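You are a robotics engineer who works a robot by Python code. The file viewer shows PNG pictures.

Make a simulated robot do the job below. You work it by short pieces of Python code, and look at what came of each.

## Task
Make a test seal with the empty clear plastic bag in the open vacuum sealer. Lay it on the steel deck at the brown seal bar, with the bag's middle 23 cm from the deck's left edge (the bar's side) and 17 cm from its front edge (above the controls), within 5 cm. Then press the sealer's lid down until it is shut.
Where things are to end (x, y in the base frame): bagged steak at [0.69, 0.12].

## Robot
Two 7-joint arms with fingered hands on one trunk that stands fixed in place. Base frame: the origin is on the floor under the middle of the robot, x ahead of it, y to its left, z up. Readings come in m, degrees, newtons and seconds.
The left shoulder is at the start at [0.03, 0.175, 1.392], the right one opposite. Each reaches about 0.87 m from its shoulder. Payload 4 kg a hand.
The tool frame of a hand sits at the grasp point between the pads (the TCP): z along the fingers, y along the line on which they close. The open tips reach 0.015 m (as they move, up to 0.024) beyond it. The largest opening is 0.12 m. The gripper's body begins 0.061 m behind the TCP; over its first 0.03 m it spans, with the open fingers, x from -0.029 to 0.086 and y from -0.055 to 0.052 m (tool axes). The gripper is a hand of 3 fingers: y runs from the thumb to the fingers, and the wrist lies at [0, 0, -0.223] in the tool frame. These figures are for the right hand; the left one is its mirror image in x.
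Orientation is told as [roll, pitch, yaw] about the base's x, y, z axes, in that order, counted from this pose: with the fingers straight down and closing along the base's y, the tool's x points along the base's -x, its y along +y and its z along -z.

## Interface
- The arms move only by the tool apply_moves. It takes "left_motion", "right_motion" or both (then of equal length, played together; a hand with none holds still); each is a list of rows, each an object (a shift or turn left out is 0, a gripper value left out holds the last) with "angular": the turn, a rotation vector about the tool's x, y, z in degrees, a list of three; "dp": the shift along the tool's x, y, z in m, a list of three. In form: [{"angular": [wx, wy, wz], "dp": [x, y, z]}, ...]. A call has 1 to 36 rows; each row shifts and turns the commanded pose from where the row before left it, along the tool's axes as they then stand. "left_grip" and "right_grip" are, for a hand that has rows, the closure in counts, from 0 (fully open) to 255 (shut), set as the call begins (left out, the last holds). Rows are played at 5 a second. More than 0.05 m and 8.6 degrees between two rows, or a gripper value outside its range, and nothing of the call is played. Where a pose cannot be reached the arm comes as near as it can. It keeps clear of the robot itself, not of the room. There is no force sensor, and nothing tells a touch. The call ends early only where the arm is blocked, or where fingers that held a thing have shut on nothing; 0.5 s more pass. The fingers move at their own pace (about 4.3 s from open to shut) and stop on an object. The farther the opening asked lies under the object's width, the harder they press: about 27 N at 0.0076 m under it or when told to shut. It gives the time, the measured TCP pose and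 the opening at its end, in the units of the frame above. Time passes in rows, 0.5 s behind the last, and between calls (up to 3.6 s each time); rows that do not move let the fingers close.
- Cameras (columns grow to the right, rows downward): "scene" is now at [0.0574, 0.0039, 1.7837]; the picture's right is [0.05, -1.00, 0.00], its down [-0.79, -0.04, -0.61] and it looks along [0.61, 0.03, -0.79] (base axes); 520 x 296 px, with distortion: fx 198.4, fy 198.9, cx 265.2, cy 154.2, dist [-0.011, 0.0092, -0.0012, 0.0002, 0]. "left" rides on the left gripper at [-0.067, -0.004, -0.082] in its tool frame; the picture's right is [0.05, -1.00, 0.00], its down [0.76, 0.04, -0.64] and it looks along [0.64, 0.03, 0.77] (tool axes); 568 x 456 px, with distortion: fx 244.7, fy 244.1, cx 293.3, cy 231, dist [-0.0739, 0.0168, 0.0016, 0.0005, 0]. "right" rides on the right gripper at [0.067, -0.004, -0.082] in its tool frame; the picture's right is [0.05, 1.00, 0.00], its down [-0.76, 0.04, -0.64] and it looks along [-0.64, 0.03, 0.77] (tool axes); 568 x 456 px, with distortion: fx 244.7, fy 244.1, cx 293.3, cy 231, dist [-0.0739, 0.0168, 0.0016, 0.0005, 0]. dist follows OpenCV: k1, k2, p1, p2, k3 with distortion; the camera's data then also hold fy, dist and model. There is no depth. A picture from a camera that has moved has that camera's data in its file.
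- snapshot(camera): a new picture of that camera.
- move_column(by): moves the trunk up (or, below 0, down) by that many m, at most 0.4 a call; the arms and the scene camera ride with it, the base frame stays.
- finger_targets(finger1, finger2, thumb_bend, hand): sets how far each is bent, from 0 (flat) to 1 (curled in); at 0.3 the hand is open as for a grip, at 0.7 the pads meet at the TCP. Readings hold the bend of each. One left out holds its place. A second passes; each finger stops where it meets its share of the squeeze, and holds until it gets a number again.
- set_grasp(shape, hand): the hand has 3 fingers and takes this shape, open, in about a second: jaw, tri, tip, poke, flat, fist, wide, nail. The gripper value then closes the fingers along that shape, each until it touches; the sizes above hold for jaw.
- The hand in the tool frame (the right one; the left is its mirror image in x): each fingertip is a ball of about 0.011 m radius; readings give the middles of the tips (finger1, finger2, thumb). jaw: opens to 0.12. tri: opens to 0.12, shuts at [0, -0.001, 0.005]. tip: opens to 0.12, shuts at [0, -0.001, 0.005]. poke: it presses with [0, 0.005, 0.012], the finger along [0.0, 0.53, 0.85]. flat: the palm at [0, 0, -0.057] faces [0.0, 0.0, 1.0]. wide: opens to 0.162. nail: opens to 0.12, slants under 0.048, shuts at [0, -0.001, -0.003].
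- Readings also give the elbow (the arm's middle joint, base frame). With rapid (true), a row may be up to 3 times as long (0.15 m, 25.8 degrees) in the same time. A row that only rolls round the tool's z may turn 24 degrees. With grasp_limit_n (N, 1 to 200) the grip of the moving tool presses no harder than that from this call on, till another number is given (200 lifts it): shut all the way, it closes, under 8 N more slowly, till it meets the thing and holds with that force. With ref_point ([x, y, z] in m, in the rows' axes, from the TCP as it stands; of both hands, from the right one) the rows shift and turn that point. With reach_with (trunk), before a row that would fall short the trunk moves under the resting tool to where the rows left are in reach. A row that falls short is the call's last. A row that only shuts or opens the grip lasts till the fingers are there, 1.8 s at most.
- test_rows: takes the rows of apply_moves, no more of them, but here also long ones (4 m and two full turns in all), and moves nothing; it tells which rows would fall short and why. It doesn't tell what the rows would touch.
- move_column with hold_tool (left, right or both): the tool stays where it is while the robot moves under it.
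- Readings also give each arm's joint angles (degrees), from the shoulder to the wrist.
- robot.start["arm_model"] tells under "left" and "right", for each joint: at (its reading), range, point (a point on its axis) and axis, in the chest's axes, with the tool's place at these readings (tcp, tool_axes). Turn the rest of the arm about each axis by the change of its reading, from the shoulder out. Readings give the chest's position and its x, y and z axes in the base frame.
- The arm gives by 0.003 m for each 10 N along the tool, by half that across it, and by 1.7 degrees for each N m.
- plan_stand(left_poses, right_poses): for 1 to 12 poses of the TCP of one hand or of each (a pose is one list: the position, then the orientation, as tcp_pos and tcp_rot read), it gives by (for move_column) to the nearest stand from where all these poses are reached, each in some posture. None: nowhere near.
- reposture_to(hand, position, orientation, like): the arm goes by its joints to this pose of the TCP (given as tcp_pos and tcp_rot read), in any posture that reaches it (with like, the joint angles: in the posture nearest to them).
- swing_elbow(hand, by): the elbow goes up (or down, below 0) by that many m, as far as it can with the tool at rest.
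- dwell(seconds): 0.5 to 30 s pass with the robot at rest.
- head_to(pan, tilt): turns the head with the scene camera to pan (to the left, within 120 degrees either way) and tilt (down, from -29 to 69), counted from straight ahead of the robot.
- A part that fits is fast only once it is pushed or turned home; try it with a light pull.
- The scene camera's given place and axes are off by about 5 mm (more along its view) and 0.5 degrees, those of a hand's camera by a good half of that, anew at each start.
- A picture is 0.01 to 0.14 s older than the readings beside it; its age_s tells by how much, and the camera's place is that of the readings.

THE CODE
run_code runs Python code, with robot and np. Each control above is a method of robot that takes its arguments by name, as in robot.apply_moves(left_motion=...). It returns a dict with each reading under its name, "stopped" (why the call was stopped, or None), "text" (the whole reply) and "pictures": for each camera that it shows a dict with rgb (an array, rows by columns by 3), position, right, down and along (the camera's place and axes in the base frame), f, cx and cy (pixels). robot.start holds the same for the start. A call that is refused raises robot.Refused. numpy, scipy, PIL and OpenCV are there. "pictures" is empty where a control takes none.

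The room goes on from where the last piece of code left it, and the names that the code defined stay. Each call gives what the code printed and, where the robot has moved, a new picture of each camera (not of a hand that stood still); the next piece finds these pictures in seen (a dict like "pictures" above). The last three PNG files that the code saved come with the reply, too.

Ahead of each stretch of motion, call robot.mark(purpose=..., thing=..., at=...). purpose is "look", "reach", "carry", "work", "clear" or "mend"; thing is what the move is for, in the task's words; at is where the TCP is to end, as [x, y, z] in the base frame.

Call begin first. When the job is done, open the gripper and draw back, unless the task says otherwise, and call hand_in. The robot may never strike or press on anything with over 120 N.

Request:
begin()

```text
The code runs in /workdir/runs/start0.
clock: 0.0
left_tcp_pos: [0.3045, 0.0575, 1.6264]
left_tcp_rot: [0.0, 0.0, 0.0]
left_finger_gap: 0.1199
left_shape: jaw
left_bend: [0.3, 0.3, 0.3]
left_fingertips: [[-0.0145, 0.0708, 0.0053], [0.015, 0.071, 0.0048], [0.0006, -0.0719, 0.0027]]
left_joint angles: [-37.9, 7.8, 7.5, 77.0, -15.8, 109.2, 132.0]
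left_elbow: [0.091, 0.2358, 1.7178]
right_tcp_pos: [0.3157, -0.2109, 1.643]
right_tcp_rot: [0.0, 0.1, 0.1]
right_finger_gap: 0.1201
right_shape: jaw
right_bend: [0.3, 0.3, 0.3]
right_fingertips: [[0.0151, 0.0706, 0.0053], [-0.0147, 0.0704, 0.0051], [-0.0006, -0.0721, 0.0024]]
right_joint angles: [-5.5, -1.3, 18.3, 74.4, -19.8, 114.0, -73.3]
right_elbow: [0.0547, -0.2756, 1.7106]
trunk travel left (down, up): [-0.454, 0.086]
chest position: [-0.0, -0.0004, 1.3935]
chest axes: [[1.0, 0.0, -0.0002], [0.0, 1.0, 0.0], [0.0002, 0.0, 1.0]]
head pan, tilt: [2.9, 52.2]
at 0 s; pictures: scene, right, left
```

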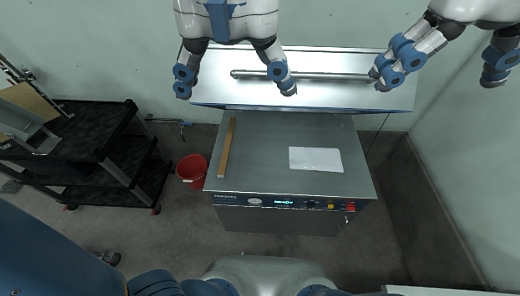

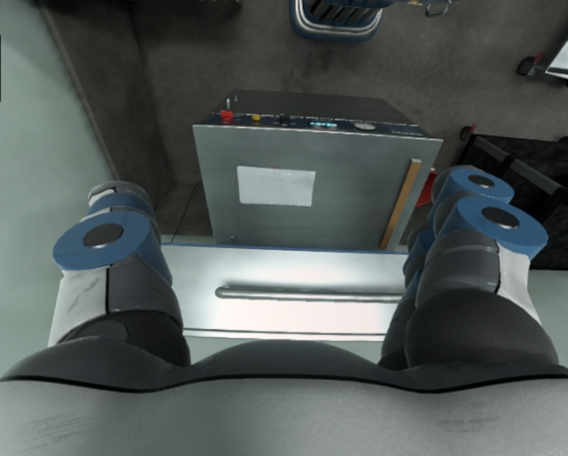

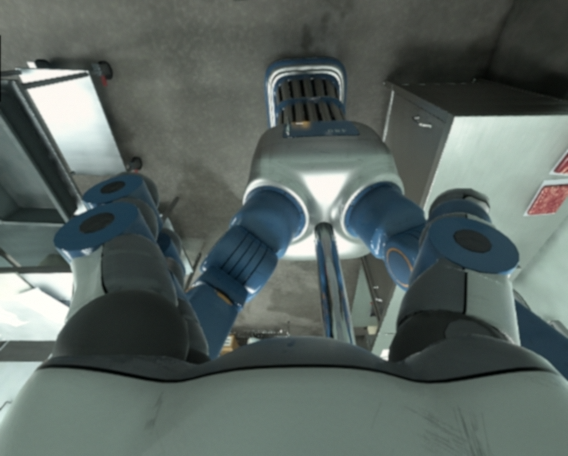

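```python
import cv2, json
from PIL import Image
print(robot.start.keys())
for k,v in robot.start['pictures'].items():
    print(k,{a:(b if a!='rgb' else b.shape) for a,b in v.items()})
def up(p,name,s=3,box=None):
    im=Image.fromarray(p['rgb'].astype(np.uint8))
    if box: im=im.crop(box)
    im=im.resize((int(im.width*s),int(im.height*s)),Image.LANCZOS); im.save(name)
P0=robot.start['pictures']
up(P0['scene'],'a.png',3)
up(P0['scene'],'b.png',6,(170,30,430,250))
up(P0['right'],'c.png',5,(150,70,470,350))
print(json.dumps(robot.start['arm_model'],default=lambda o:np.array(o).tolist()))
```

```text
dict_keys(['stopped', 'text', 'clock', 'left_tcp_pos', 'left_tcp_rot', 'left_finger_gap', 'left_shape', 'left_bend', 'left_fingertips', 'left_joint angles', 'left_elbow', 'right_tcp_pos', 'right_tcp_rot', 'right_finger_gap', 'right_shape', 'right_bend', 'right_fingertips', 'right_joint angles', 'right_elbow', 'trunk travel left (down, up)', 'chest position', 'chest axes', 'head pan, tilt', 'pictures', 'arm_model'])
scene {'position': array([0.0574, 0.0039, 1.7837]), 'right': array([ 0.0502, -0.9987,  0.    ]), 'down': array([-0.789 , -0.0396, -0.6131]), 'along': array([ 0.6123,  0.0308, -0.79  ]), 'f': 198.4, 'cx': 265.2, 'cy': 154.2, 'fy': 198.9, 'dist': array([-0.011 ,  0.0092, -0.0012,  0.0002,  0.    ]), 'model': 'radial', 'age_s': 0.022, 'rgb': (296, 520, 3)}
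right {'position': array([ 0.247 , -0.2144,  1.7256]), 'right': array([-0.0557,  0.9985, -0.0032]), 'down': array([0.7648, 0.0447, 0.6428]), 'along': array([ 0.6419,  0.0334, -0.766 ]), 'f': 244.7, 'cx': 293.3, 'cy': 231.0, 'fy': 244.1, 'dist': array([-0.0739,  0.0168,  0.0016,  0.0005,  0.    ]), 'model': 'radial', 'age_s': 0.045, 'rgb': (456, 568, 3)}
left {'position': array([0.373 , 0.0528, 1.7095]), 'right': array([-5.440e-02, -9.985e-01, -5.000e-04]), 'down': array([-0.7633,  0.0412,  0.6447]), 'along': array([-0.6438,  0.0356, -0.7644]), 'f': 244.7, 'cx': 293.3, 'cy': 231.0, 'fy': 244.1, 'dist': array([-0.0739,  0.0168,  0.0016,  0.0005,  0.    ]), 'model': 'radial', 'age_s': 0.033, 'rgb': (456, 568, 3)}
{"left": {"at": [-37.88, 7.8, 7.5, 77.0, -15.84, 109.18, 132.04], "range": [[-129.0, 129.0], [-84.0, 118.0], [-147.0, 147.0], [2.0, 147.0], [-164.0, 164.0], [-115.0, 115.0], [-172.0, 172.0]], "point": [[0.0297, 0.1201, -0.1501], [0.0297, 0.175, 0.0002], [0.0404, 0.2011, 0.096], [0.0903, 0.2365, 0.3236], [0.1574, 0.1892, 0.3886], [0.3039, 0.0571, 0.4573], [0.3039, 0.0571, 0.3873]], "axis": [[-0.0002, 0.3429, 0.9394], [0.6141, 0.7414, -0.2705], [-0.1069, -0.2614, -0.9593], [0.7109, 0.6544, -0.2576], [-0.7014, 0.6325, -0.3287], [0.6697, 0.7427, 0.0002], [-0.0002, 0.0, 1.0]], "slides": [false, false, false, false, false, false, false], "tcp": [0.3039, 0.0571, 0.2347], "tool_axes": [[-1.0, 0.0, -0.0002], [0.0, 1.0, 0.0], [0.0002, 0.0, -1.0]]}, "right": {"at": [-5.49, -1.31, 18.29, 74.37, -19.76, 114.0, -73.3], "range": [[-129.0, 129.0], [-84.0, 118.0], [-147.0, 147.0], [2.0, 147.0], [-164.0, 164.0], [-115.0, 115.0], [-172.0, 172.0]], "point": [[0.0297, -0.1201, -0.1501], [0.0297, -0.175, 0.0002], [0.0274, -0.2094, 0.0939], [0.055, -0.2764, 0.3182], [0.1313, -0.266, 0.3891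], [0.314, -0.2107, 0.4739], [0.314, -0.2108, 0.4039]], "axis": [[0.0002, 0.3429, -0.9394], [-0.0957, 0.9351, 0.3413], [-0.023, -0.3449, 0.9384], [-0.4032, 0.8621, 0.3069], [0.8748, 0.2646, 0.4059], [-0.2886, 0.9574, -0.0021], [-0.0003, -0.0023, -1.0]], "slides": [false, false, false, false, false, false, false], "tcp": [0.3139, -0.2112, 0.2513], "tool_axes": [[-1.0, -0.0013, 0.0003], [-0.0013, 1.0, -0.0023], [-0.0003, -0.0023, -1.0]]}}
at 0 s; pictures: a.png, b.png, c.png
```

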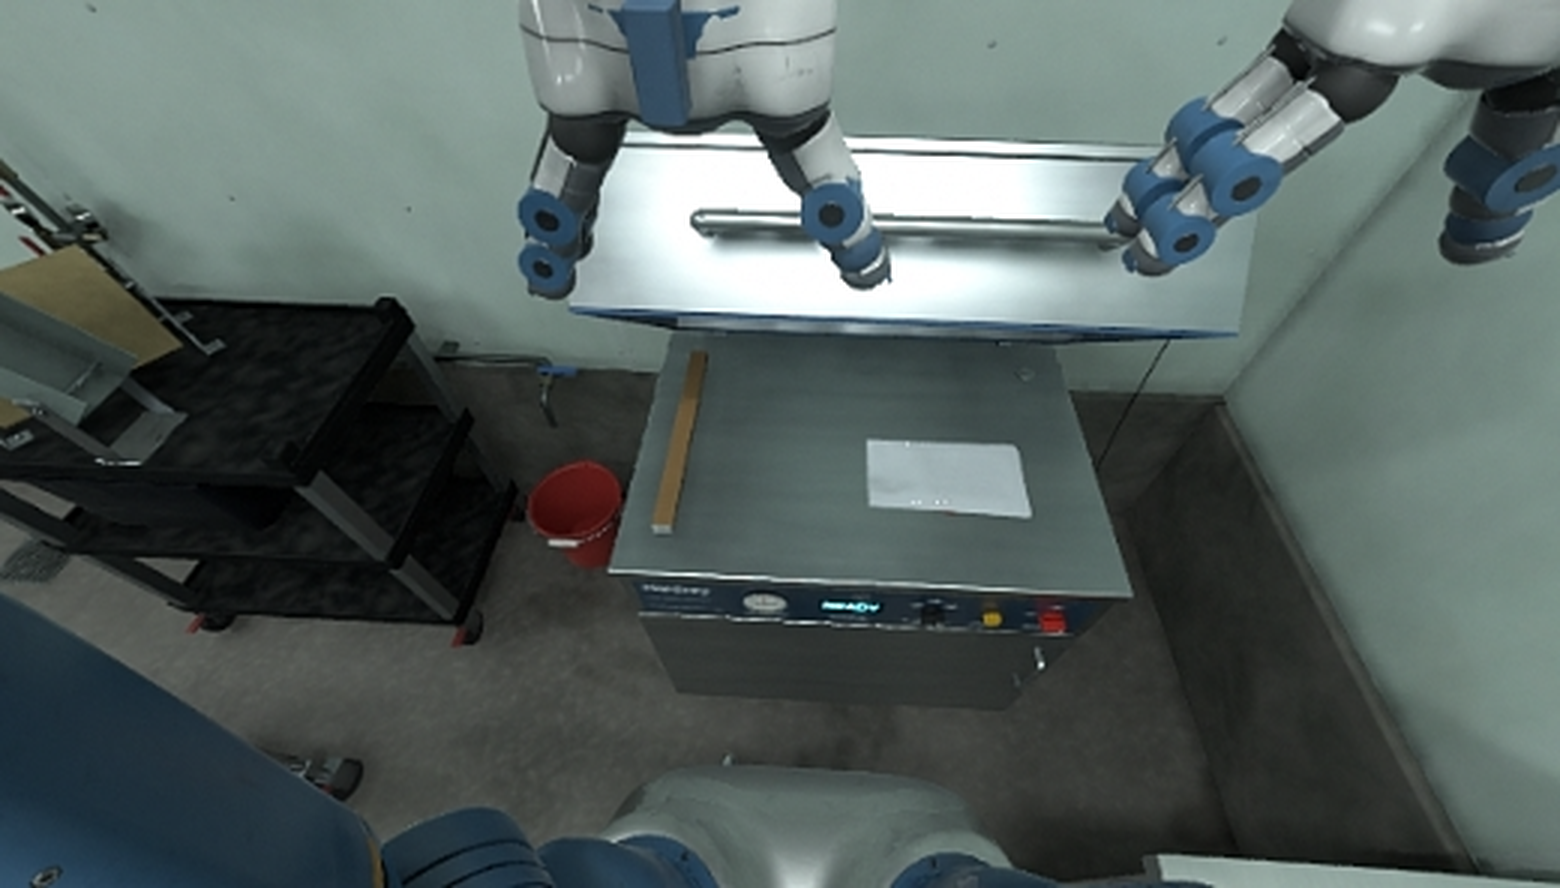

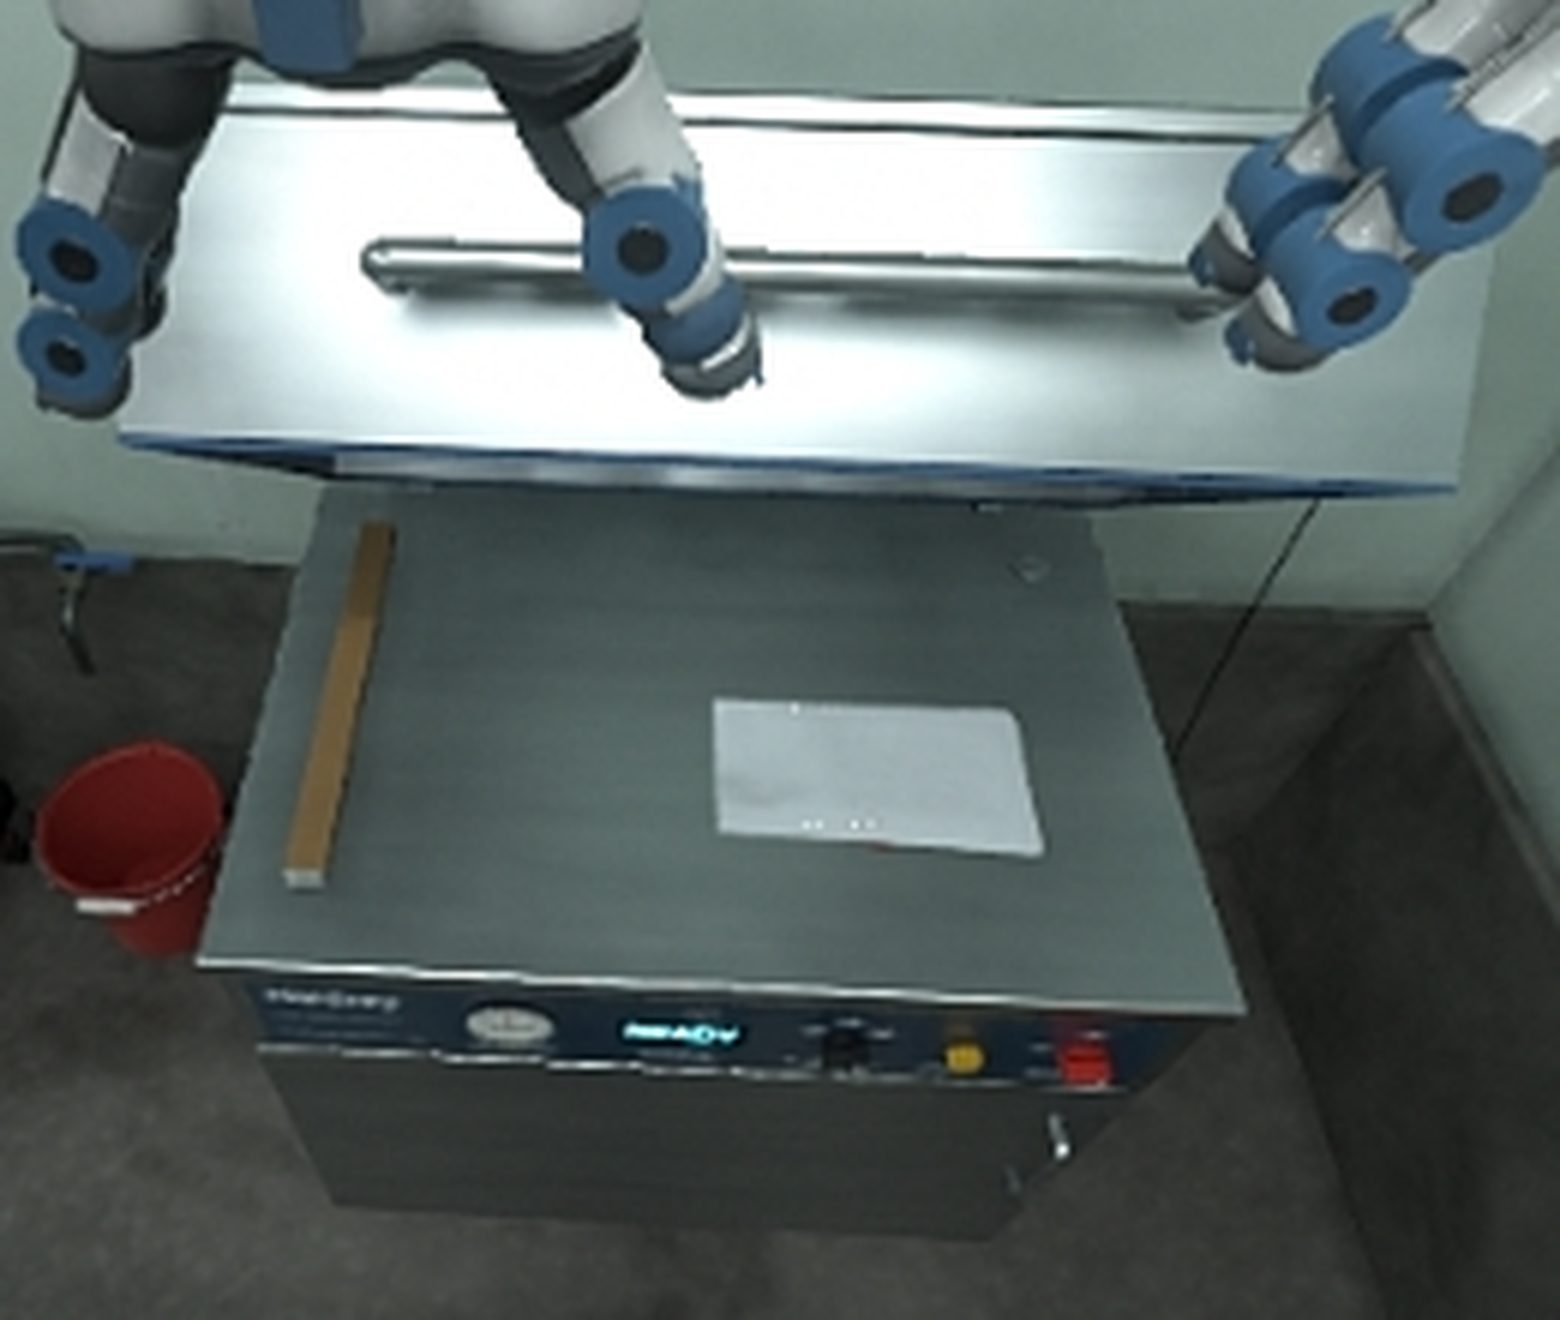

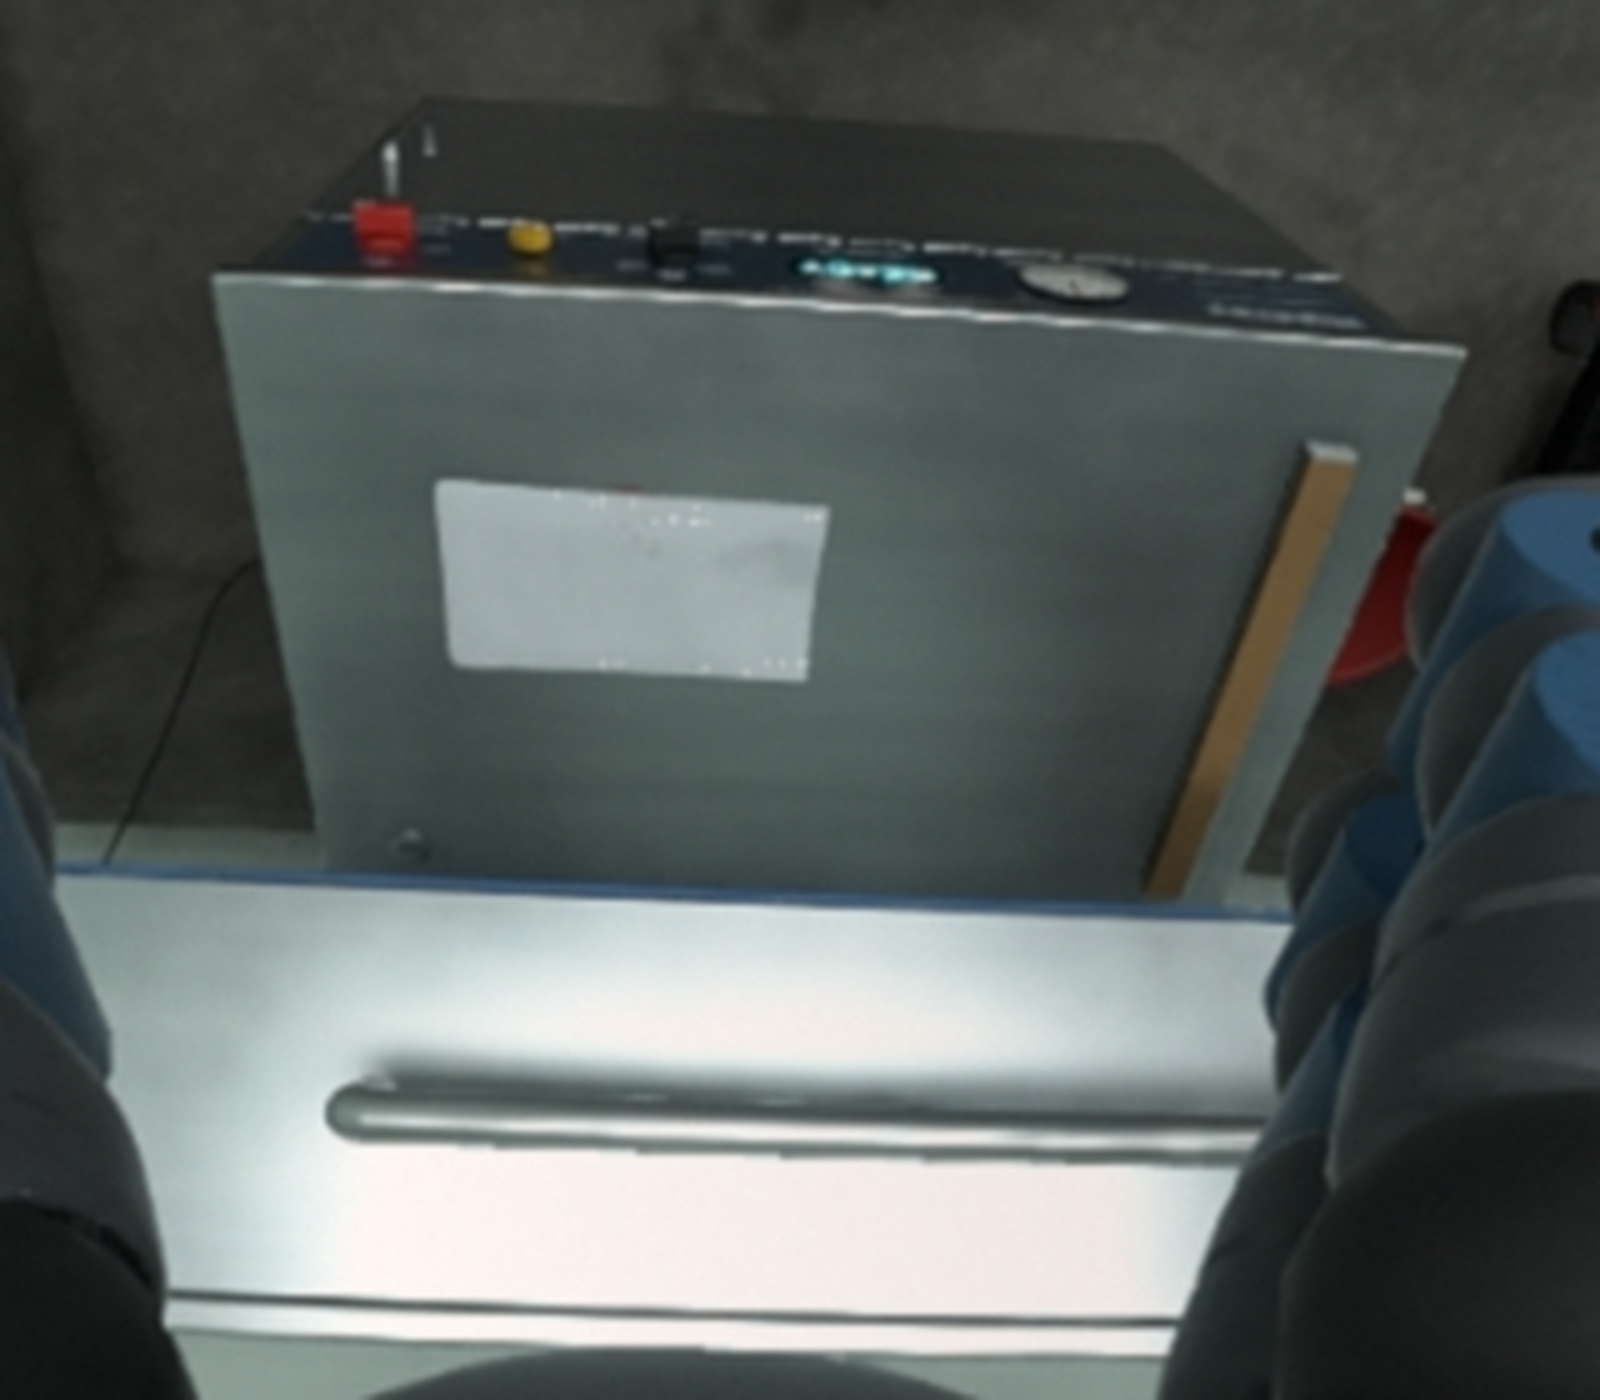

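```python
def ray(p,u,v):
    K=np.array([[p['f'],0,p['cx']],[0,p.get('fy',p['f']),p['cy']],[0,0,1.]])
    x,y=cv2.undistortPoints(np.array([[[u,v]]],float),K,np.array(p['dist'],float))[0,0]
    d=x*np.array(p['right'])+y*np.array(p['down'])+np.array(p['along'])
    return np.array(p['position']),d/np.linalg.norm(d)
def tri(*rs):
    A=np.zeros((3,3));b=np.zeros(3)
    for o,d in rs:
        M=np.eye(3)-np.outer(d,d);A+=M;b+=M@o
    X=np.linalg.solve(A,b)
    return X,[float(np.linalg.norm(np.cross(X-o,d))) for o,d in rs]
def onz(p,u,v,z):
    o,d=ray(p,u,v);return o+d*(z-o[2])/d[2]
def proj(p,X):
    X=np.atleast_2d(X)-np.array(p['position'])
    C=np.stack([X@np.array(p['right']),X@np.array(p['down']),X@np.array(p['along'])],1)
    K=np.array([[p['f'],0,p['cx']],[0,p.get('fy',p['f']),p['cy']],[0,0,1.]])
    return cv2.projectPoints(C,np.zeros(3),np.zeros(3),K,np.array(p['dist'],float))[0][:,0]
np.set_printoptions(precision=4,suppress=True)
S=lambda x,y:(170+x/6-.5,30+y/6-.5)
R_=lambda x,y:(150+x/5-.5,70+y/5-.5)
pairs={'deckFL':((197,962),(1467,350)),'deckFR':((1246,1010),(214,276)),
'bagFL':((719,831),(829,508)),'bagFR':((1044,855),(435,480)),'bagBL':((713,699),(807,681)),'bagBR':((1015,711),(451,665)),
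'barF_topL':((287,868),(1357,461)),'barF_topR':((324,870),(1308,459)),'port':((1031,568),(409,845)),
'yellow':((964,1057),(530,238)),'red':((1085,1064),(385,225)),'gauge':((510,1024),(1073,283)),
'floorFL':((335,1203),(1160,145)),'floorFR':((1003,1243),(425,98))}
for k,(a,b) in pairs.items():
    print(k,*tri(ray(P0['scene'],*S(*a)),ray(P0['right'],*R_(*b))))
up(P0['right'],'a.png',14,(228,155,328,215))
up(P0['scene'],'b.png',18,(280,138,355,182))
```

```text
deckFL [0.5187 0.3494 0.8533] [0.009218921155095877, 0.009218921155095794]
deckFR [ 0.5192 -0.547   0.8566] [0.008741979142288735, 0.0087419791422888]
bagFL [ 0.6726 -0.104   0.8627] [0.008466629539842655, 0.008466629539842722]
bagFR [ 0.6725 -0.4085  0.8466] [0.008462434909939016, 0.008462434909939026]
bagBL [ 0.8451 -0.1031  0.8466] [0.008601989099732348, 0.008601989099732477]
bagBR [ 0.8429 -0.4096  0.8497] [0.008446274419988655, 0.00844627441998868]
barF_topL [0.5962 0.2797 0.8875] [0.0092206355801449, 0.009220635580144911]
barF_topR [0.6039 0.2502 0.8734] [0.009850929994067791, 0.009850929994067807]
port [ 1.0777 -0.4755  0.8257] [0.009166240941341372, 0.009166240941341339]
yellow [ 0.5197 -0.3426  0.7325] [0.00958664664044019, 0.009586646640440023]
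red [ 0.5117 -0.4496  0.746 ] [0.010951671211395154, 0.010951671211394861]
gauge [0.5268 0.0823 0.7405] [0.009806310306972476, 0.009806310306972363]
floorFL [0.537  0.3468 0.1006] [0.018383743122777782, 0.01838374312277788]
floorFR [ 0.5168 -0.5341  0.176 ] [0.007000425581575484, 0.007000425581575472]
at 0 s; pictures: a.png, b.png
```

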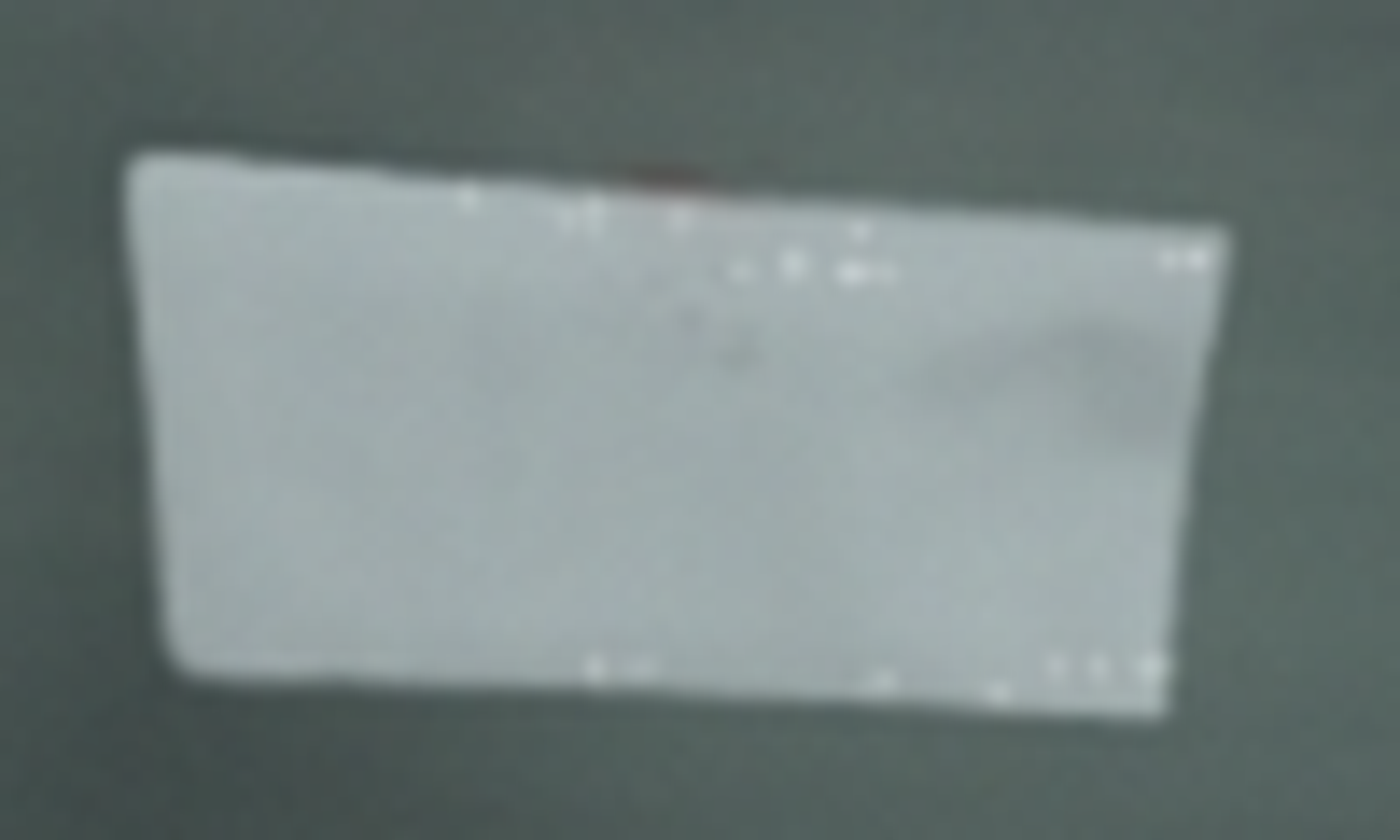

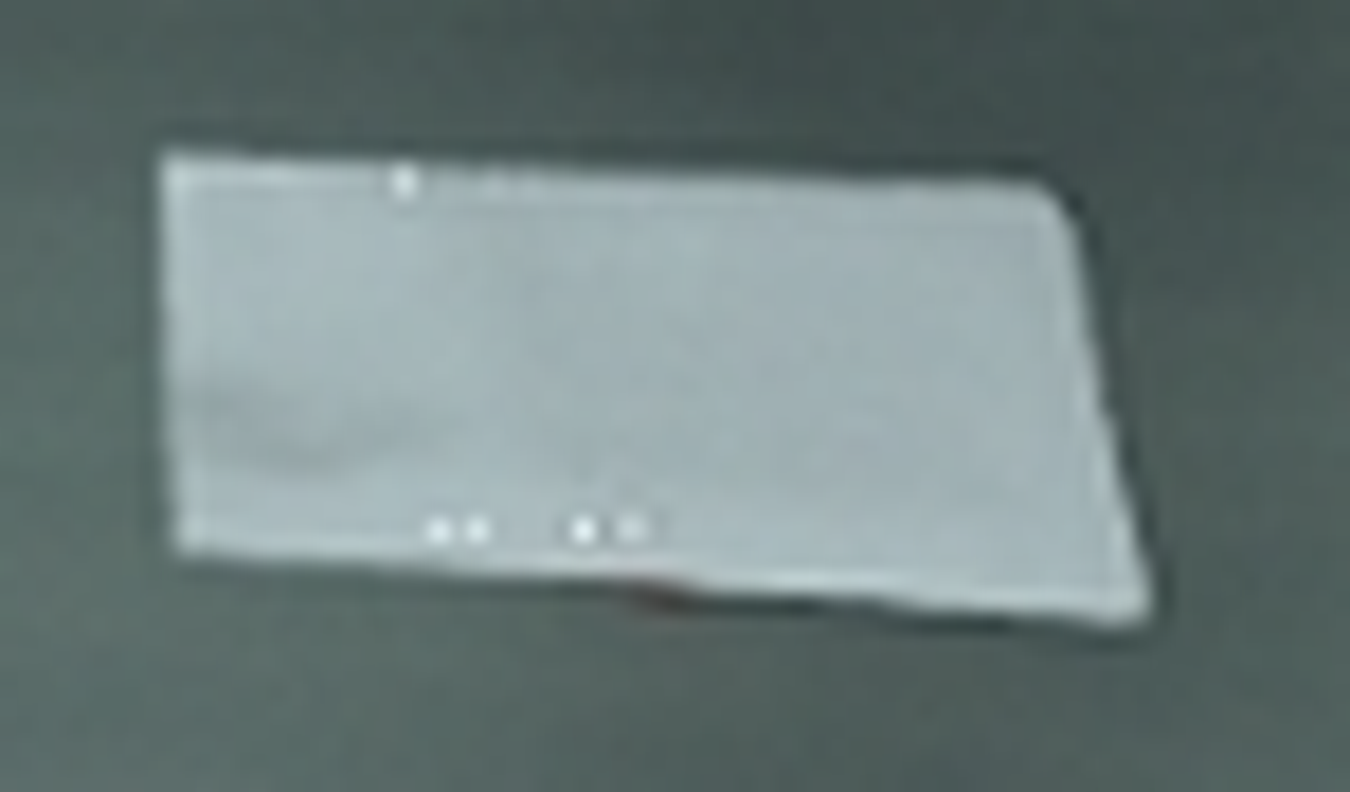

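```python
sc=P0['scene'];rc=P0['right']
def ony(p,u,v,y):
    o,d=ray(p,u,v);return o+d*(y-o[1])/d[1]
def xz(r1,r2):
    (o1,d1),(o2,d2)=r1,r2
    t=np.linalg.solve(np.array([d1[[0,2]],-d2[[0,2]]]).T,(o2-o1)[[0,2]])
    return o1+t[0]*d1,o2+t[1]*d2
print('deck front',xz(ray(sc,*S(720,986)),ray(rc,*R_(840,313))))
print('lid gasket',xz(ray(sc,*S(790,460)),ray(rc,*R_(840,900))))
print('handle',xz(ray(sc,*S(850,275)),ray(rc,*R_(840,1130))))
print('lid top line',xz(ray(sc,*S(850,127)),ray(rc,*R_(840,1316))))
print('lid top edge',xz(ray(sc,*S(850,97)),ray(rc,*R_(840,1352))))
for z in (0.83,0.85,0.87,0.89):
    print(z,[onz(sc,*S(*a),z) for a in ((197,962),(1246,1010),(325,490),(1090,520))])
    print(z,[onz(rc,*R_(*a),z) for a in ((1467,350),(214,276))])
for z in (1.2,1.25,1.3,1.35):
    print('gasket',z,[onz(sc,*S(*a),z) for a in ((117,437),(1458,489))])
for z in (1.3,1.35,1.4,1.45):
    print('handle',z,[onz(sc,*S(*a),z) for a in ((362,260),)],onz(rc,*R_(327,1112),z))
up(sc,'a.png',12,(180,35,310,125))
up(sc,'b.png',12,(300,35,430,125))
```

```text
deck front (array([ 0.5062, -0.093 ,  0.8955]), array([ 0.5062, -0.1217,  0.8955]))
lid gasket (array([ 0.6253, -0.0945,  1.3347]), array([ 0.6253, -0.1405,  1.3347]))
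handle (array([ 0.6641, -0.1159,  1.4296]), array([ 0.6641, -0.1426,  1.4296]))
lid top line (array([ 0.7003, -0.108 ,  1.4913]), array([ 0.7003, -0.1425,  1.4913]))
lid top edge (array([ 0.6953, -0.1045,  1.5083]), array([ 0.6953, -0.1443,  1.5083]))
0.83 [array([0.5391, 0.3649, 0.83  ]), array([ 0.5385, -0.5561,  0.83  ]), array([1.1781, 0.3645, 0.83  ]), array([ 1.1701, -0.5559,  0.83  ])]
0.83 [array([0.5181, 0.3564, 0.83  ]), array([ 0.5214, -0.5637,  0.83  ])]
0.85 [array([0.529 , 0.3574, 0.85  ]), array([ 0.5284, -0.5443,  0.85  ]), array([1.1546, 0.3569, 0.85  ]), array([ 1.1468, -0.5442,  0.85  ])]
0.85 [array([0.512 , 0.3436, 0.85  ]), array([ 0.5152, -0.5559,  0.85  ])]
0.87 [array([0.5189, 0.3498, 0.87  ]), array([ 0.5183, -0.5326,  0.87  ]), array([1.1311, 0.3494, 0.87  ]), array([ 1.1235, -0.5324,  0.87  ])]
0.87 [array([0.506 , 0.3309, 0.87  ]), array([ 0.5091, -0.5481,  0.87  ])]
0.89 [array([0.5088, 0.3422, 0.89  ]), array([ 0.5083, -0.5208,  0.89  ]), array([1.1076, 0.3418, 0.89  ]), array([ 1.1001, -0.5207,  0.89  ])]
0.89 [array([0.4999, 0.3181, 0.89  ]), array([ 0.503 , -0.5403,  0.89  ])]
gasket 1.2 [array([0.7975, 0.3979, 1.2   ]), array([ 0.7867, -0.6214,  1.2   ])]
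gasket 1.25 [array([0.7341, 0.3642, 1.25  ]), array([ 0.7243, -0.5679,  1.25  ])]
gasket 1.3 [array([0.6707, 0.3304, 1.3   ]), array([ 0.6618, -0.5143,  1.3   ])]
gasket 1.35 [array([0.6073, 0.2967, 1.35  ]), array([ 0.5993, -0.4607,  1.35  ])]
handle 1.3 [array([0.8884, 0.206 , 1.3   ])] [ 0.849  -0.4114  1.3   ]
handle 1.35 [array([0.8025, 0.1851, 1.35  ])] [ 0.7783 -0.3882  1.35  ]
handle 1.4 [array([0.7166, 0.1642, 1.4   ])] [ 0.7075 -0.3651  1.4   ]
handle 1.45 [array([0.6307, 0.1433, 1.45  ])] [ 0.6368 -0.342   1.45  ]
at 0 s; pictures: a.png, b.png
```

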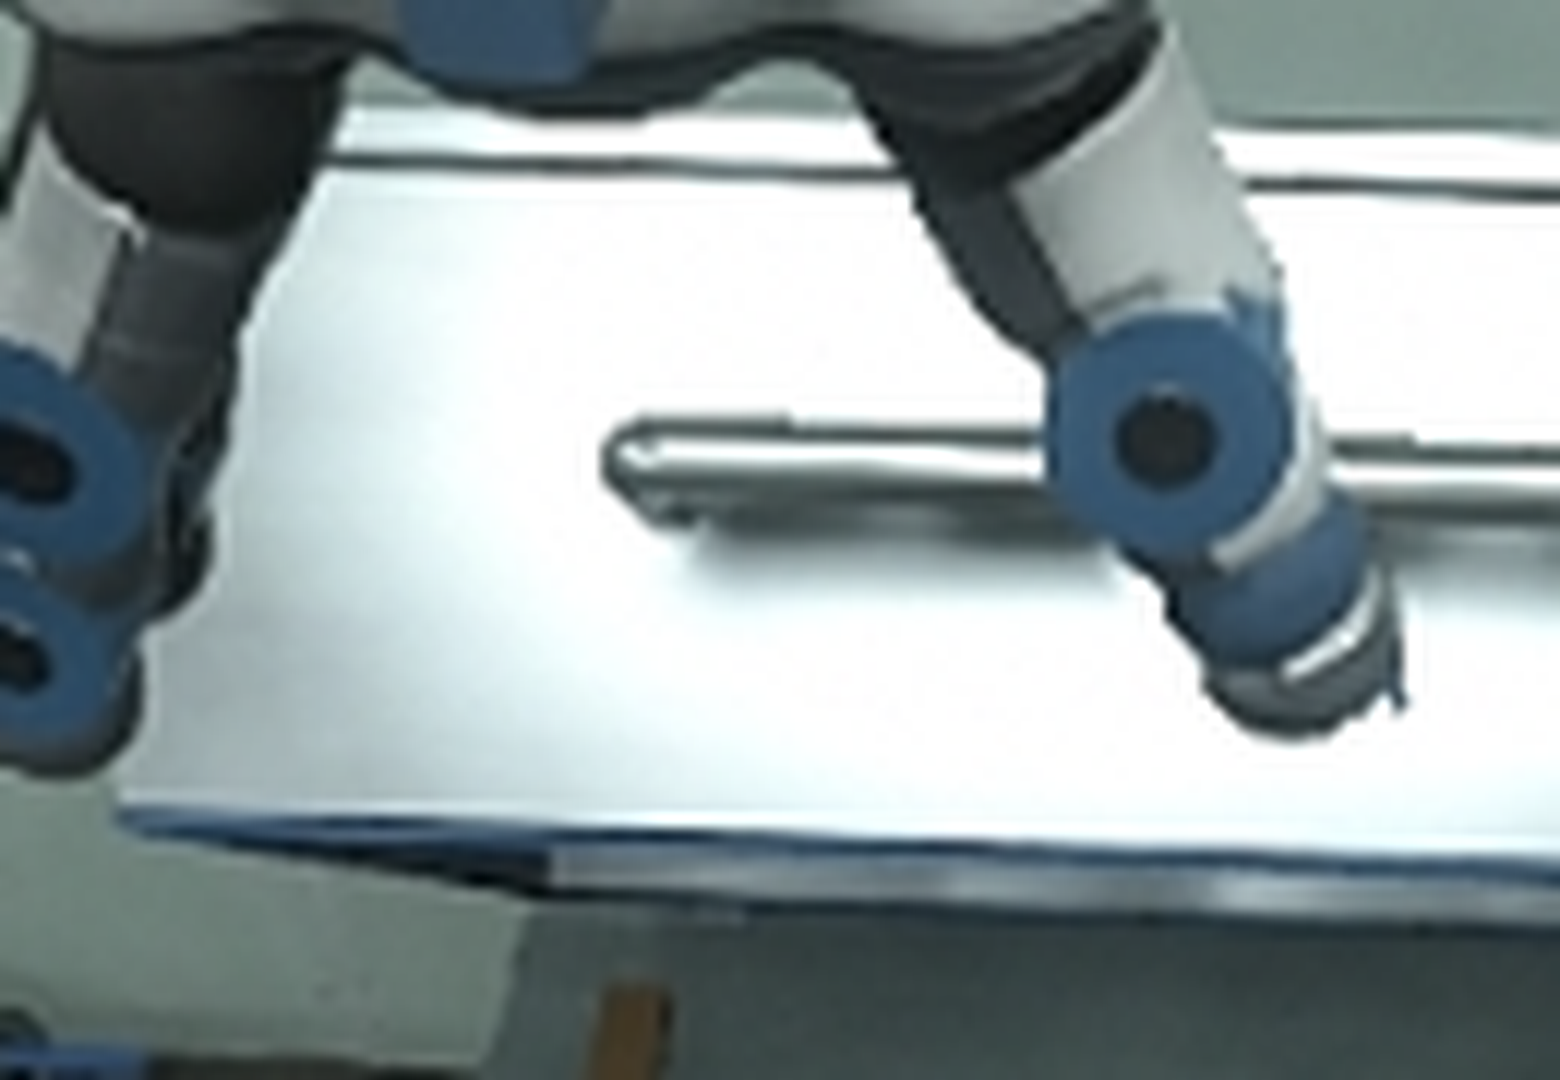

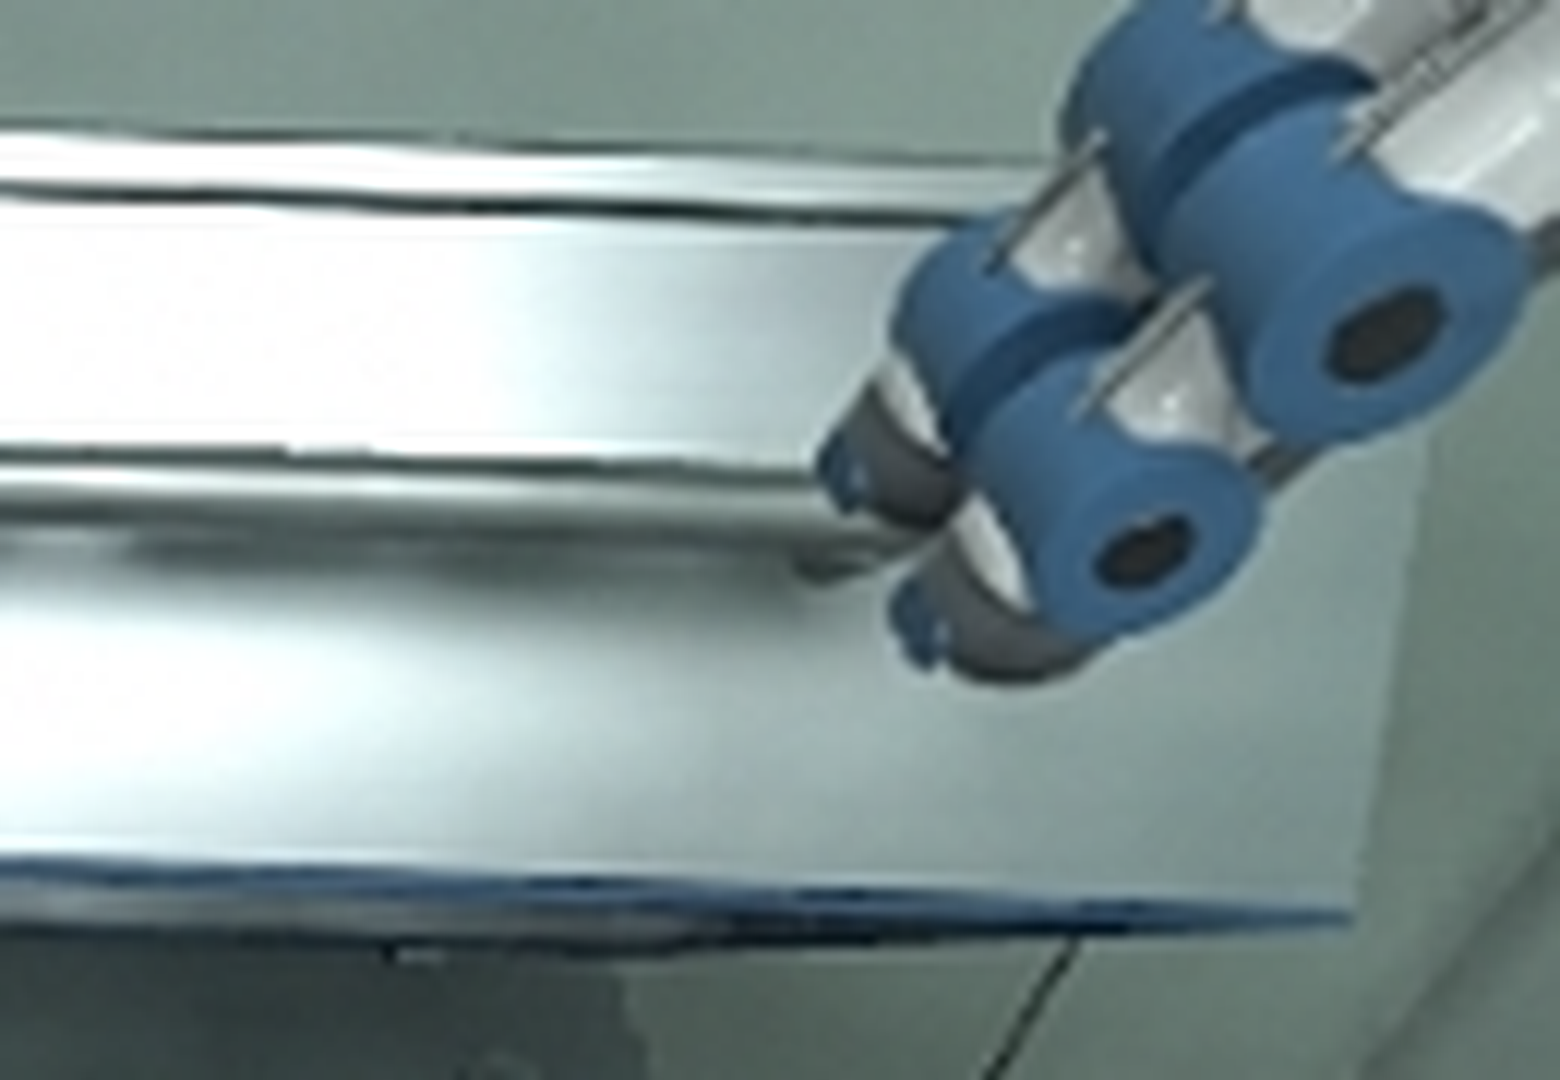

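```python
from scipy.spatial.transform import Rotation as Rot, Slerp
R0=np.diag([-1.,1,-1])
def rpy2R(r): return Rot.from_euler('xyz',r,degrees=True).as_matrix()@R0
def R2rpy(R): return Rot.from_matrix(R@R0.T).as_euler('xyz',degrees=True)
def Rzy(z,y):
    z=np.array(z,float);z/=np.linalg.norm(z);y=np.array(y,float);y-=z*(y@z);y/=np.linalg.norm(y)
    return np.stack([np.cross(y,z),y,z],1)
def rows_from(p0,Ra,poses):
    rows=[];p=np.array(p0,float);R=Ra
    for q,Q in poses:
        rows.append({'dp':(R.T@(q-p)).tolist(),'angular':Rot.from_matrix(R.T@Q).as_rotvec(degrees=True).tolist()});p=q;R=Q
    return rows
def ease(n,a=0.3):
    t=(np.arange(n)+.5)/n;v=np.minimum(1,np.minimum(t,1-t)/a+.15);return np.cumsum(v)/v.sum()
def bez(ctrl,Ra,Rb,step=0.035,ang=6.5,n=None):
    ctrl=np.array(ctrl,float);from math import comb
    k=len(ctrl)-1;T=np.linspace(0,1,400)
    C=sum(comb(k,i)*((1-T)**(k-i)*T**i)[:,None]*ctrl[i] for i in range(k+1))
    L=np.r_[0,np.cumsum(np.linalg.norm(np.diff(C,axis=0),axis=1))]
    A=np.degrees(Rot.from_matrix(Ra.T@Rb).magnitude())
    if n is None:
        n=1
        while max(np.diff(np.r_[0,ease(n)]))*max(L[-1]/step,A/ang)>1:n+=1
    s=np.clip(ease(n),0,1);sl=Slerp([0,1],Rot.from_matrix([Ra,Rb]))
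    return [(np.array([np.interp(u*L[-1],L,C[:,j]) for j in range(3)]),sl(u).as_matrix()) for u in s]
for th in (30,35,40):
    print(th,robot.plan_stand(right_poses=[[0.75,-0.256,0.90,0,-th,0],[0.69,0.12,0.90,0,-th,0]])['text'])
def hp(a,sg=1):
    a=np.radians(a);return R2rpy(Rzy([np.cos(a),0,-np.sin(a)],[sg*np.sin(a),0,sg*np.cos(a)])).tolist()
print(robot.plan_stand(left_poses=[[0.71,0.08,1.40]+hp(35),[0.49,0.08,0.98]+hp(10)],right_poses=[[0.75,-0.256,0.90,0,-35,0],[0.69,0.12,0.90,0,-35,0]])['text'])
```

```text
30 by: None
35 by: -0.3
40 by: -0.3
by: None
at 0 s; pictures: scene
```

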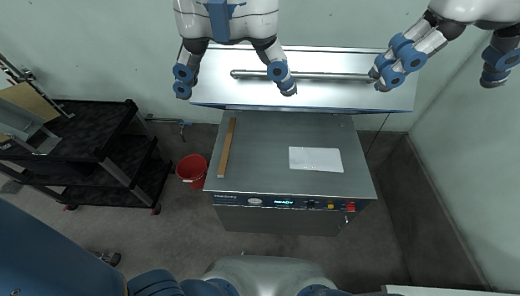

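```python
AM=robot.start['arm_model']
from scipy.optimize import least_squares
def fk(h,q,cz):
    m=AM[h];R=np.eye(3);t=np.zeros(3);pts=[]
    for i in range(7):
        a=np.array(m['axis'][i]);a=a/np.linalg.norm(a);p=np.array(m['point'][i])
        pts.append(R@p+t+[0,0,cz])
        Ri=Rot.from_rotvec(a*np.radians(q[i]-m['at'][i])).as_matrix()
        t=t+R@(p-Ri@p);R=R@Ri
    return R@np.array(m['tcp'])+t+[0,0,cz],R@np.array(m['tool_axes']).T,pts
def ik(h,p,R,cz,q0,w=2e-4):
    rg=np.array(AM[h]['range']);q0=np.clip(q0,rg[:,0]+1.1,rg[:,1]-1.1)
    def f(q):
        P,Q,_=fk(h,q,cz);return np.r_[(P-p)*3,Rot.from_matrix(Q.T@R).as_rotvec(),w*(q-q0)]
    r=least_squares(f,q0,bounds=(rg[:,0]+1,rg[:,1]-1));return r.x,np.linalg.norm(r.fun[:6])
rng=np.random.default_rng(0)
def sols(h,p,R,cz,n=8):
    rg=np.array(AM[h]['range']);out=[]
    for i in range(n):
        q0=np.array(AM[h]['at']) if i==0 else rng.uniform(rg[:,0]*.7,rg[:,1]*.7)
        q,e=ik(h,np.array(p),R,cz,q0,5e-5)
        if e<.004: out.append((q.round(0),fk(h,q,cz)[2][3].round(2)))
    return out
for p in ([0.75,-0.256,0.90],[0.69,0.12,0.90]):
    print(p);[print('  ',*s) for s in sols('right',p,rpy2R([0,-35,0]),1.11)]
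for sg in (1,-1):
  for p,a in (([0.71,0.08,1.40],20),([0.49,0.08,0.98],20)):
    print(sg,p,a);[print('  ',*s) for s in sols('left',p,rpy2R(hp(a,sg)),1.11)]
for sg in (1,-1):
  for a in (10,20,30):
    print(sg,a,robot.plan_stand(left_poses=[[0.71,0.08,1.40]+hp(a,sg),[0.49,0.08,0.98]+hp(a,sg)],right_poses=[[0.74,-0.256,0.90,0,-35,0],[0.68,0.12,0.90,0,-35,0]])['text'])
```

```text
[0.75, -0.256, 0.9]
   [ 11.  63.   7.  56. -38.  27. -77.] [ 0.34 -0.27  1.2 ]
   [  -3.   65.  -26.   56.   18.   24. -111.] [ 0.35 -0.21  1.21]
   [  34.   82.   75.   56. -108.   57.  -64.] [ 0.32 -0.33  1.09]
   [ 17.  64.  21.  56. -56.  31. -69.] [ 0.33 -0.29  1.19]
   [ 21.  66.  28.  56. -65.  34. -66.] [ 0.33 -0.3   1.18]
   [ 26.  69.  42.  56. -79.  40. -63.] [ 0.33 -0.32  1.16]
   [ 18.  65.  22.  56. -58.  32. -68.] [ 0.33 -0.29  1.19]
   [ 10.  63.   4.  56. -34.  26. -80.] [ 0.34 -0.26  1.2 ]
[0.69, 0.12, 0.9]
   [-28.  78.  -3.  51. -51.  38. -31.] [ 0.32 -0.04  1.2 ]
   [-27.  78.  -2.  51. -52.  38. -30.] [ 0.33 -0.04  1.2 ]
   [-41.  83. -37.  51.   1.  31. -55.] [0.29 0.01 1.19]
   [-46.  87. -51.  51.  24.  33. -68.] [0.28 0.03 1.18]
   [-32.  78. -13.  51. -37.  34. -36.] [ 0.32 -0.03  1.2 ]
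   [ -6.  89.  57.  51.  69. -64. 154.] [ 0.36 -0.11  1.12]
   [-14.  81.  32.  51. -88.  52. -23.] [ 0.35 -0.09  1.16]
1 [0.71, 0.08, 1.4] 20
   [-21.  33.   7.  53. -59.  40.  39.] [0.23 0.19 1.38]
   [  -9.   36.   31.   53.  104.  -47. -137.] [0.24 0.21 1.37]
   [   2.   44.   63.   53.   81.  -59. -137.] [0.27 0.23 1.33]
   [ -12.   35.   24.   53.  108.  -45. -138.] [0.24 0.2  1.37]
   [128. -67.  66.  53.  85.  51. -22.] [0.24 0.02 1.32]
   [-48.  40. -52.  53.   1.  30.  10.] [0.21 0.11 1.39]
   [-10.  36.  30.  53. -76.  46.  43.] [0.24 0.21 1.37]
1 [0.49, 0.08, 0.98] 20
   [ -12.   42.    4.  143. -158.   76.  158.] [0.27 0.2  1.34]
   [ 13.  47.  30. 143.  21. -83. -41.] [0.29 0.29 1.29]
   [  9.  46.  26. 143.  21. -82. -37.] [0.29 0.27 1.3 ]
   [  18.   49.   35.  143. -160.   85.  135.] [0.29 0.3  1.27]
   [-28.  42. -13. 143.  22. -72. -11.] [0.25 0.15 1.36]
   [ 28.  56.  46. 143.  18. -89. -55.] [0.3  0.34 1.22]
   [  19.   50.   37.  143. -160.   85.  134.] [0.3  0.31 1.27]
   [  23.   52.   40.  143. -161.   87.  131.] [0.3  0.32 1.25]
-1 [0.71, 0.08, 1.4] 20
   [-54.  49. -77.  53.  38.  34. 171.] [0.21 0.07 1.37]
   [ -8.  80. 146.  53.   4. -86.  13.] [0.35 0.14 1.22]
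   [ -11.   35.   27.   53.  -74.   46. -138.] [0.24 0.21 1.37]
   [-54.  49. -77.  54.  38.  34. 171.] [0.21 0.07 1.37]
   [  -9.   36.   33.   53.  -78.   47. -137.] [0.24 0.21 1.36]
   [ -2.  40.  49.  53.  91. -53.  44.] [0.26 0.22 1.35]
   [  5.  48.  75.  53.  72. -64.  42.] [0.29 0.24 1.32]
   [-55.  58. -96.  53.  64.  41. 161.] [0.22 0.04 1.35]
-1 [0.49, 0.08, 0.98] 20
   [-31.  43. -16. 143.  22. -71. 171.] [0.25 0.14 1.36]
   [ 40.  70.  59. 143.  13. -94. 107.] [0.29 0.38 1.14]
   [ -14.   41.    2.  143. -158.   76.  -21.] [0.27 0.19 1.34]
   [ 102.  -83.  113.  143.    4.  -55. -122.] [ 0.13 -0.11  1.24]
   [ 33.  61.  51. 143.  17. -91. 118.] [0.3  0.36 1.2 ]
   [ -31.   43.  -15.  143. -158.   71.   -9.] [0.25 0.14 1.36]
1 10 by: -0.2
1 20 by: -0.2
1 30 by: -0.2
-1 10 by: -0.2
-1 20 by: -0.2
-1 30 by: -0.2
at 0 s; pictures: scene
```

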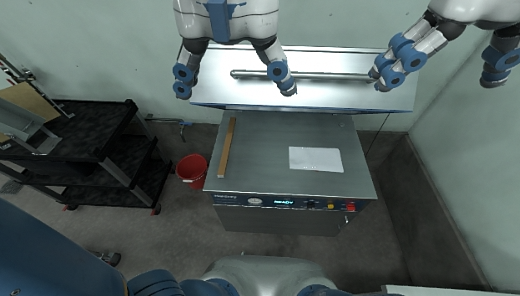

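```python
robot.mark(purpose='reach',thing='plastic bag',at=[0.316,-0.211,1.393])
r=robot.move_column(by=-0.25);print(r['text'])
def snap(c): return robot.snapshot(camera=c)['pictures'][c]
P1={c:snap(c) for c in ('scene','right')}
up(P1['scene'],'a.png',3)
up(P1['right'],'b.png',3)
```

```text
clock: 3.6
left_tcp_pos: [0.3048, 0.0559, 1.3777]
left_tcp_rot: [0.0, 0.0, 0.0]
left_finger_gap: 0.1199
left_shape: jaw
left_bend: [0.3, 0.3, 0.3]
left_fingertips: [[-0.0145, 0.0708, 0.0053], [0.015, 0.071, 0.0048], [0.0006, -0.0719, 0.0027]]
left_joint angles: [-38.2, 7.9, 7.2, 76.9, -15.8, 109.2, 132.0]
left_elbow: [0.09, 0.2333, 1.4666]
right_tcp_pos: [0.3144, -0.211, 1.3937]
right_tcp_rot: [0.0, 0.1, 0.1]
right_finger_gap: 0.1201
right_shape: jaw
right_bend: [0.3, 0.3, 0.3]
right_fingertips: [[0.0151, 0.0706, 0.0053], [-0.0147, 0.0704, 0.0051], [-0.0006, -0.0721, 0.0024]]
right_joint angles: [-6.1, -1.3, 17.8, 74.3, -19.8, 114.1, -73.2]
right_elbow: [0.0574, -0.2732, 1.4609]
trunk travel left (down, up): [-0.204, 0.336]
chest position: [0.0, 0.0002, 1.1434]
chest axes: [[1.0, 0.0, 0.0], [0.0, 1.0, -0.0001], [0.0, 0.0001, 1.0]]
head pan, tilt: [2.9, 52.2]
at 4 s; pictures: scene, right, left, a.png, b.png
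```

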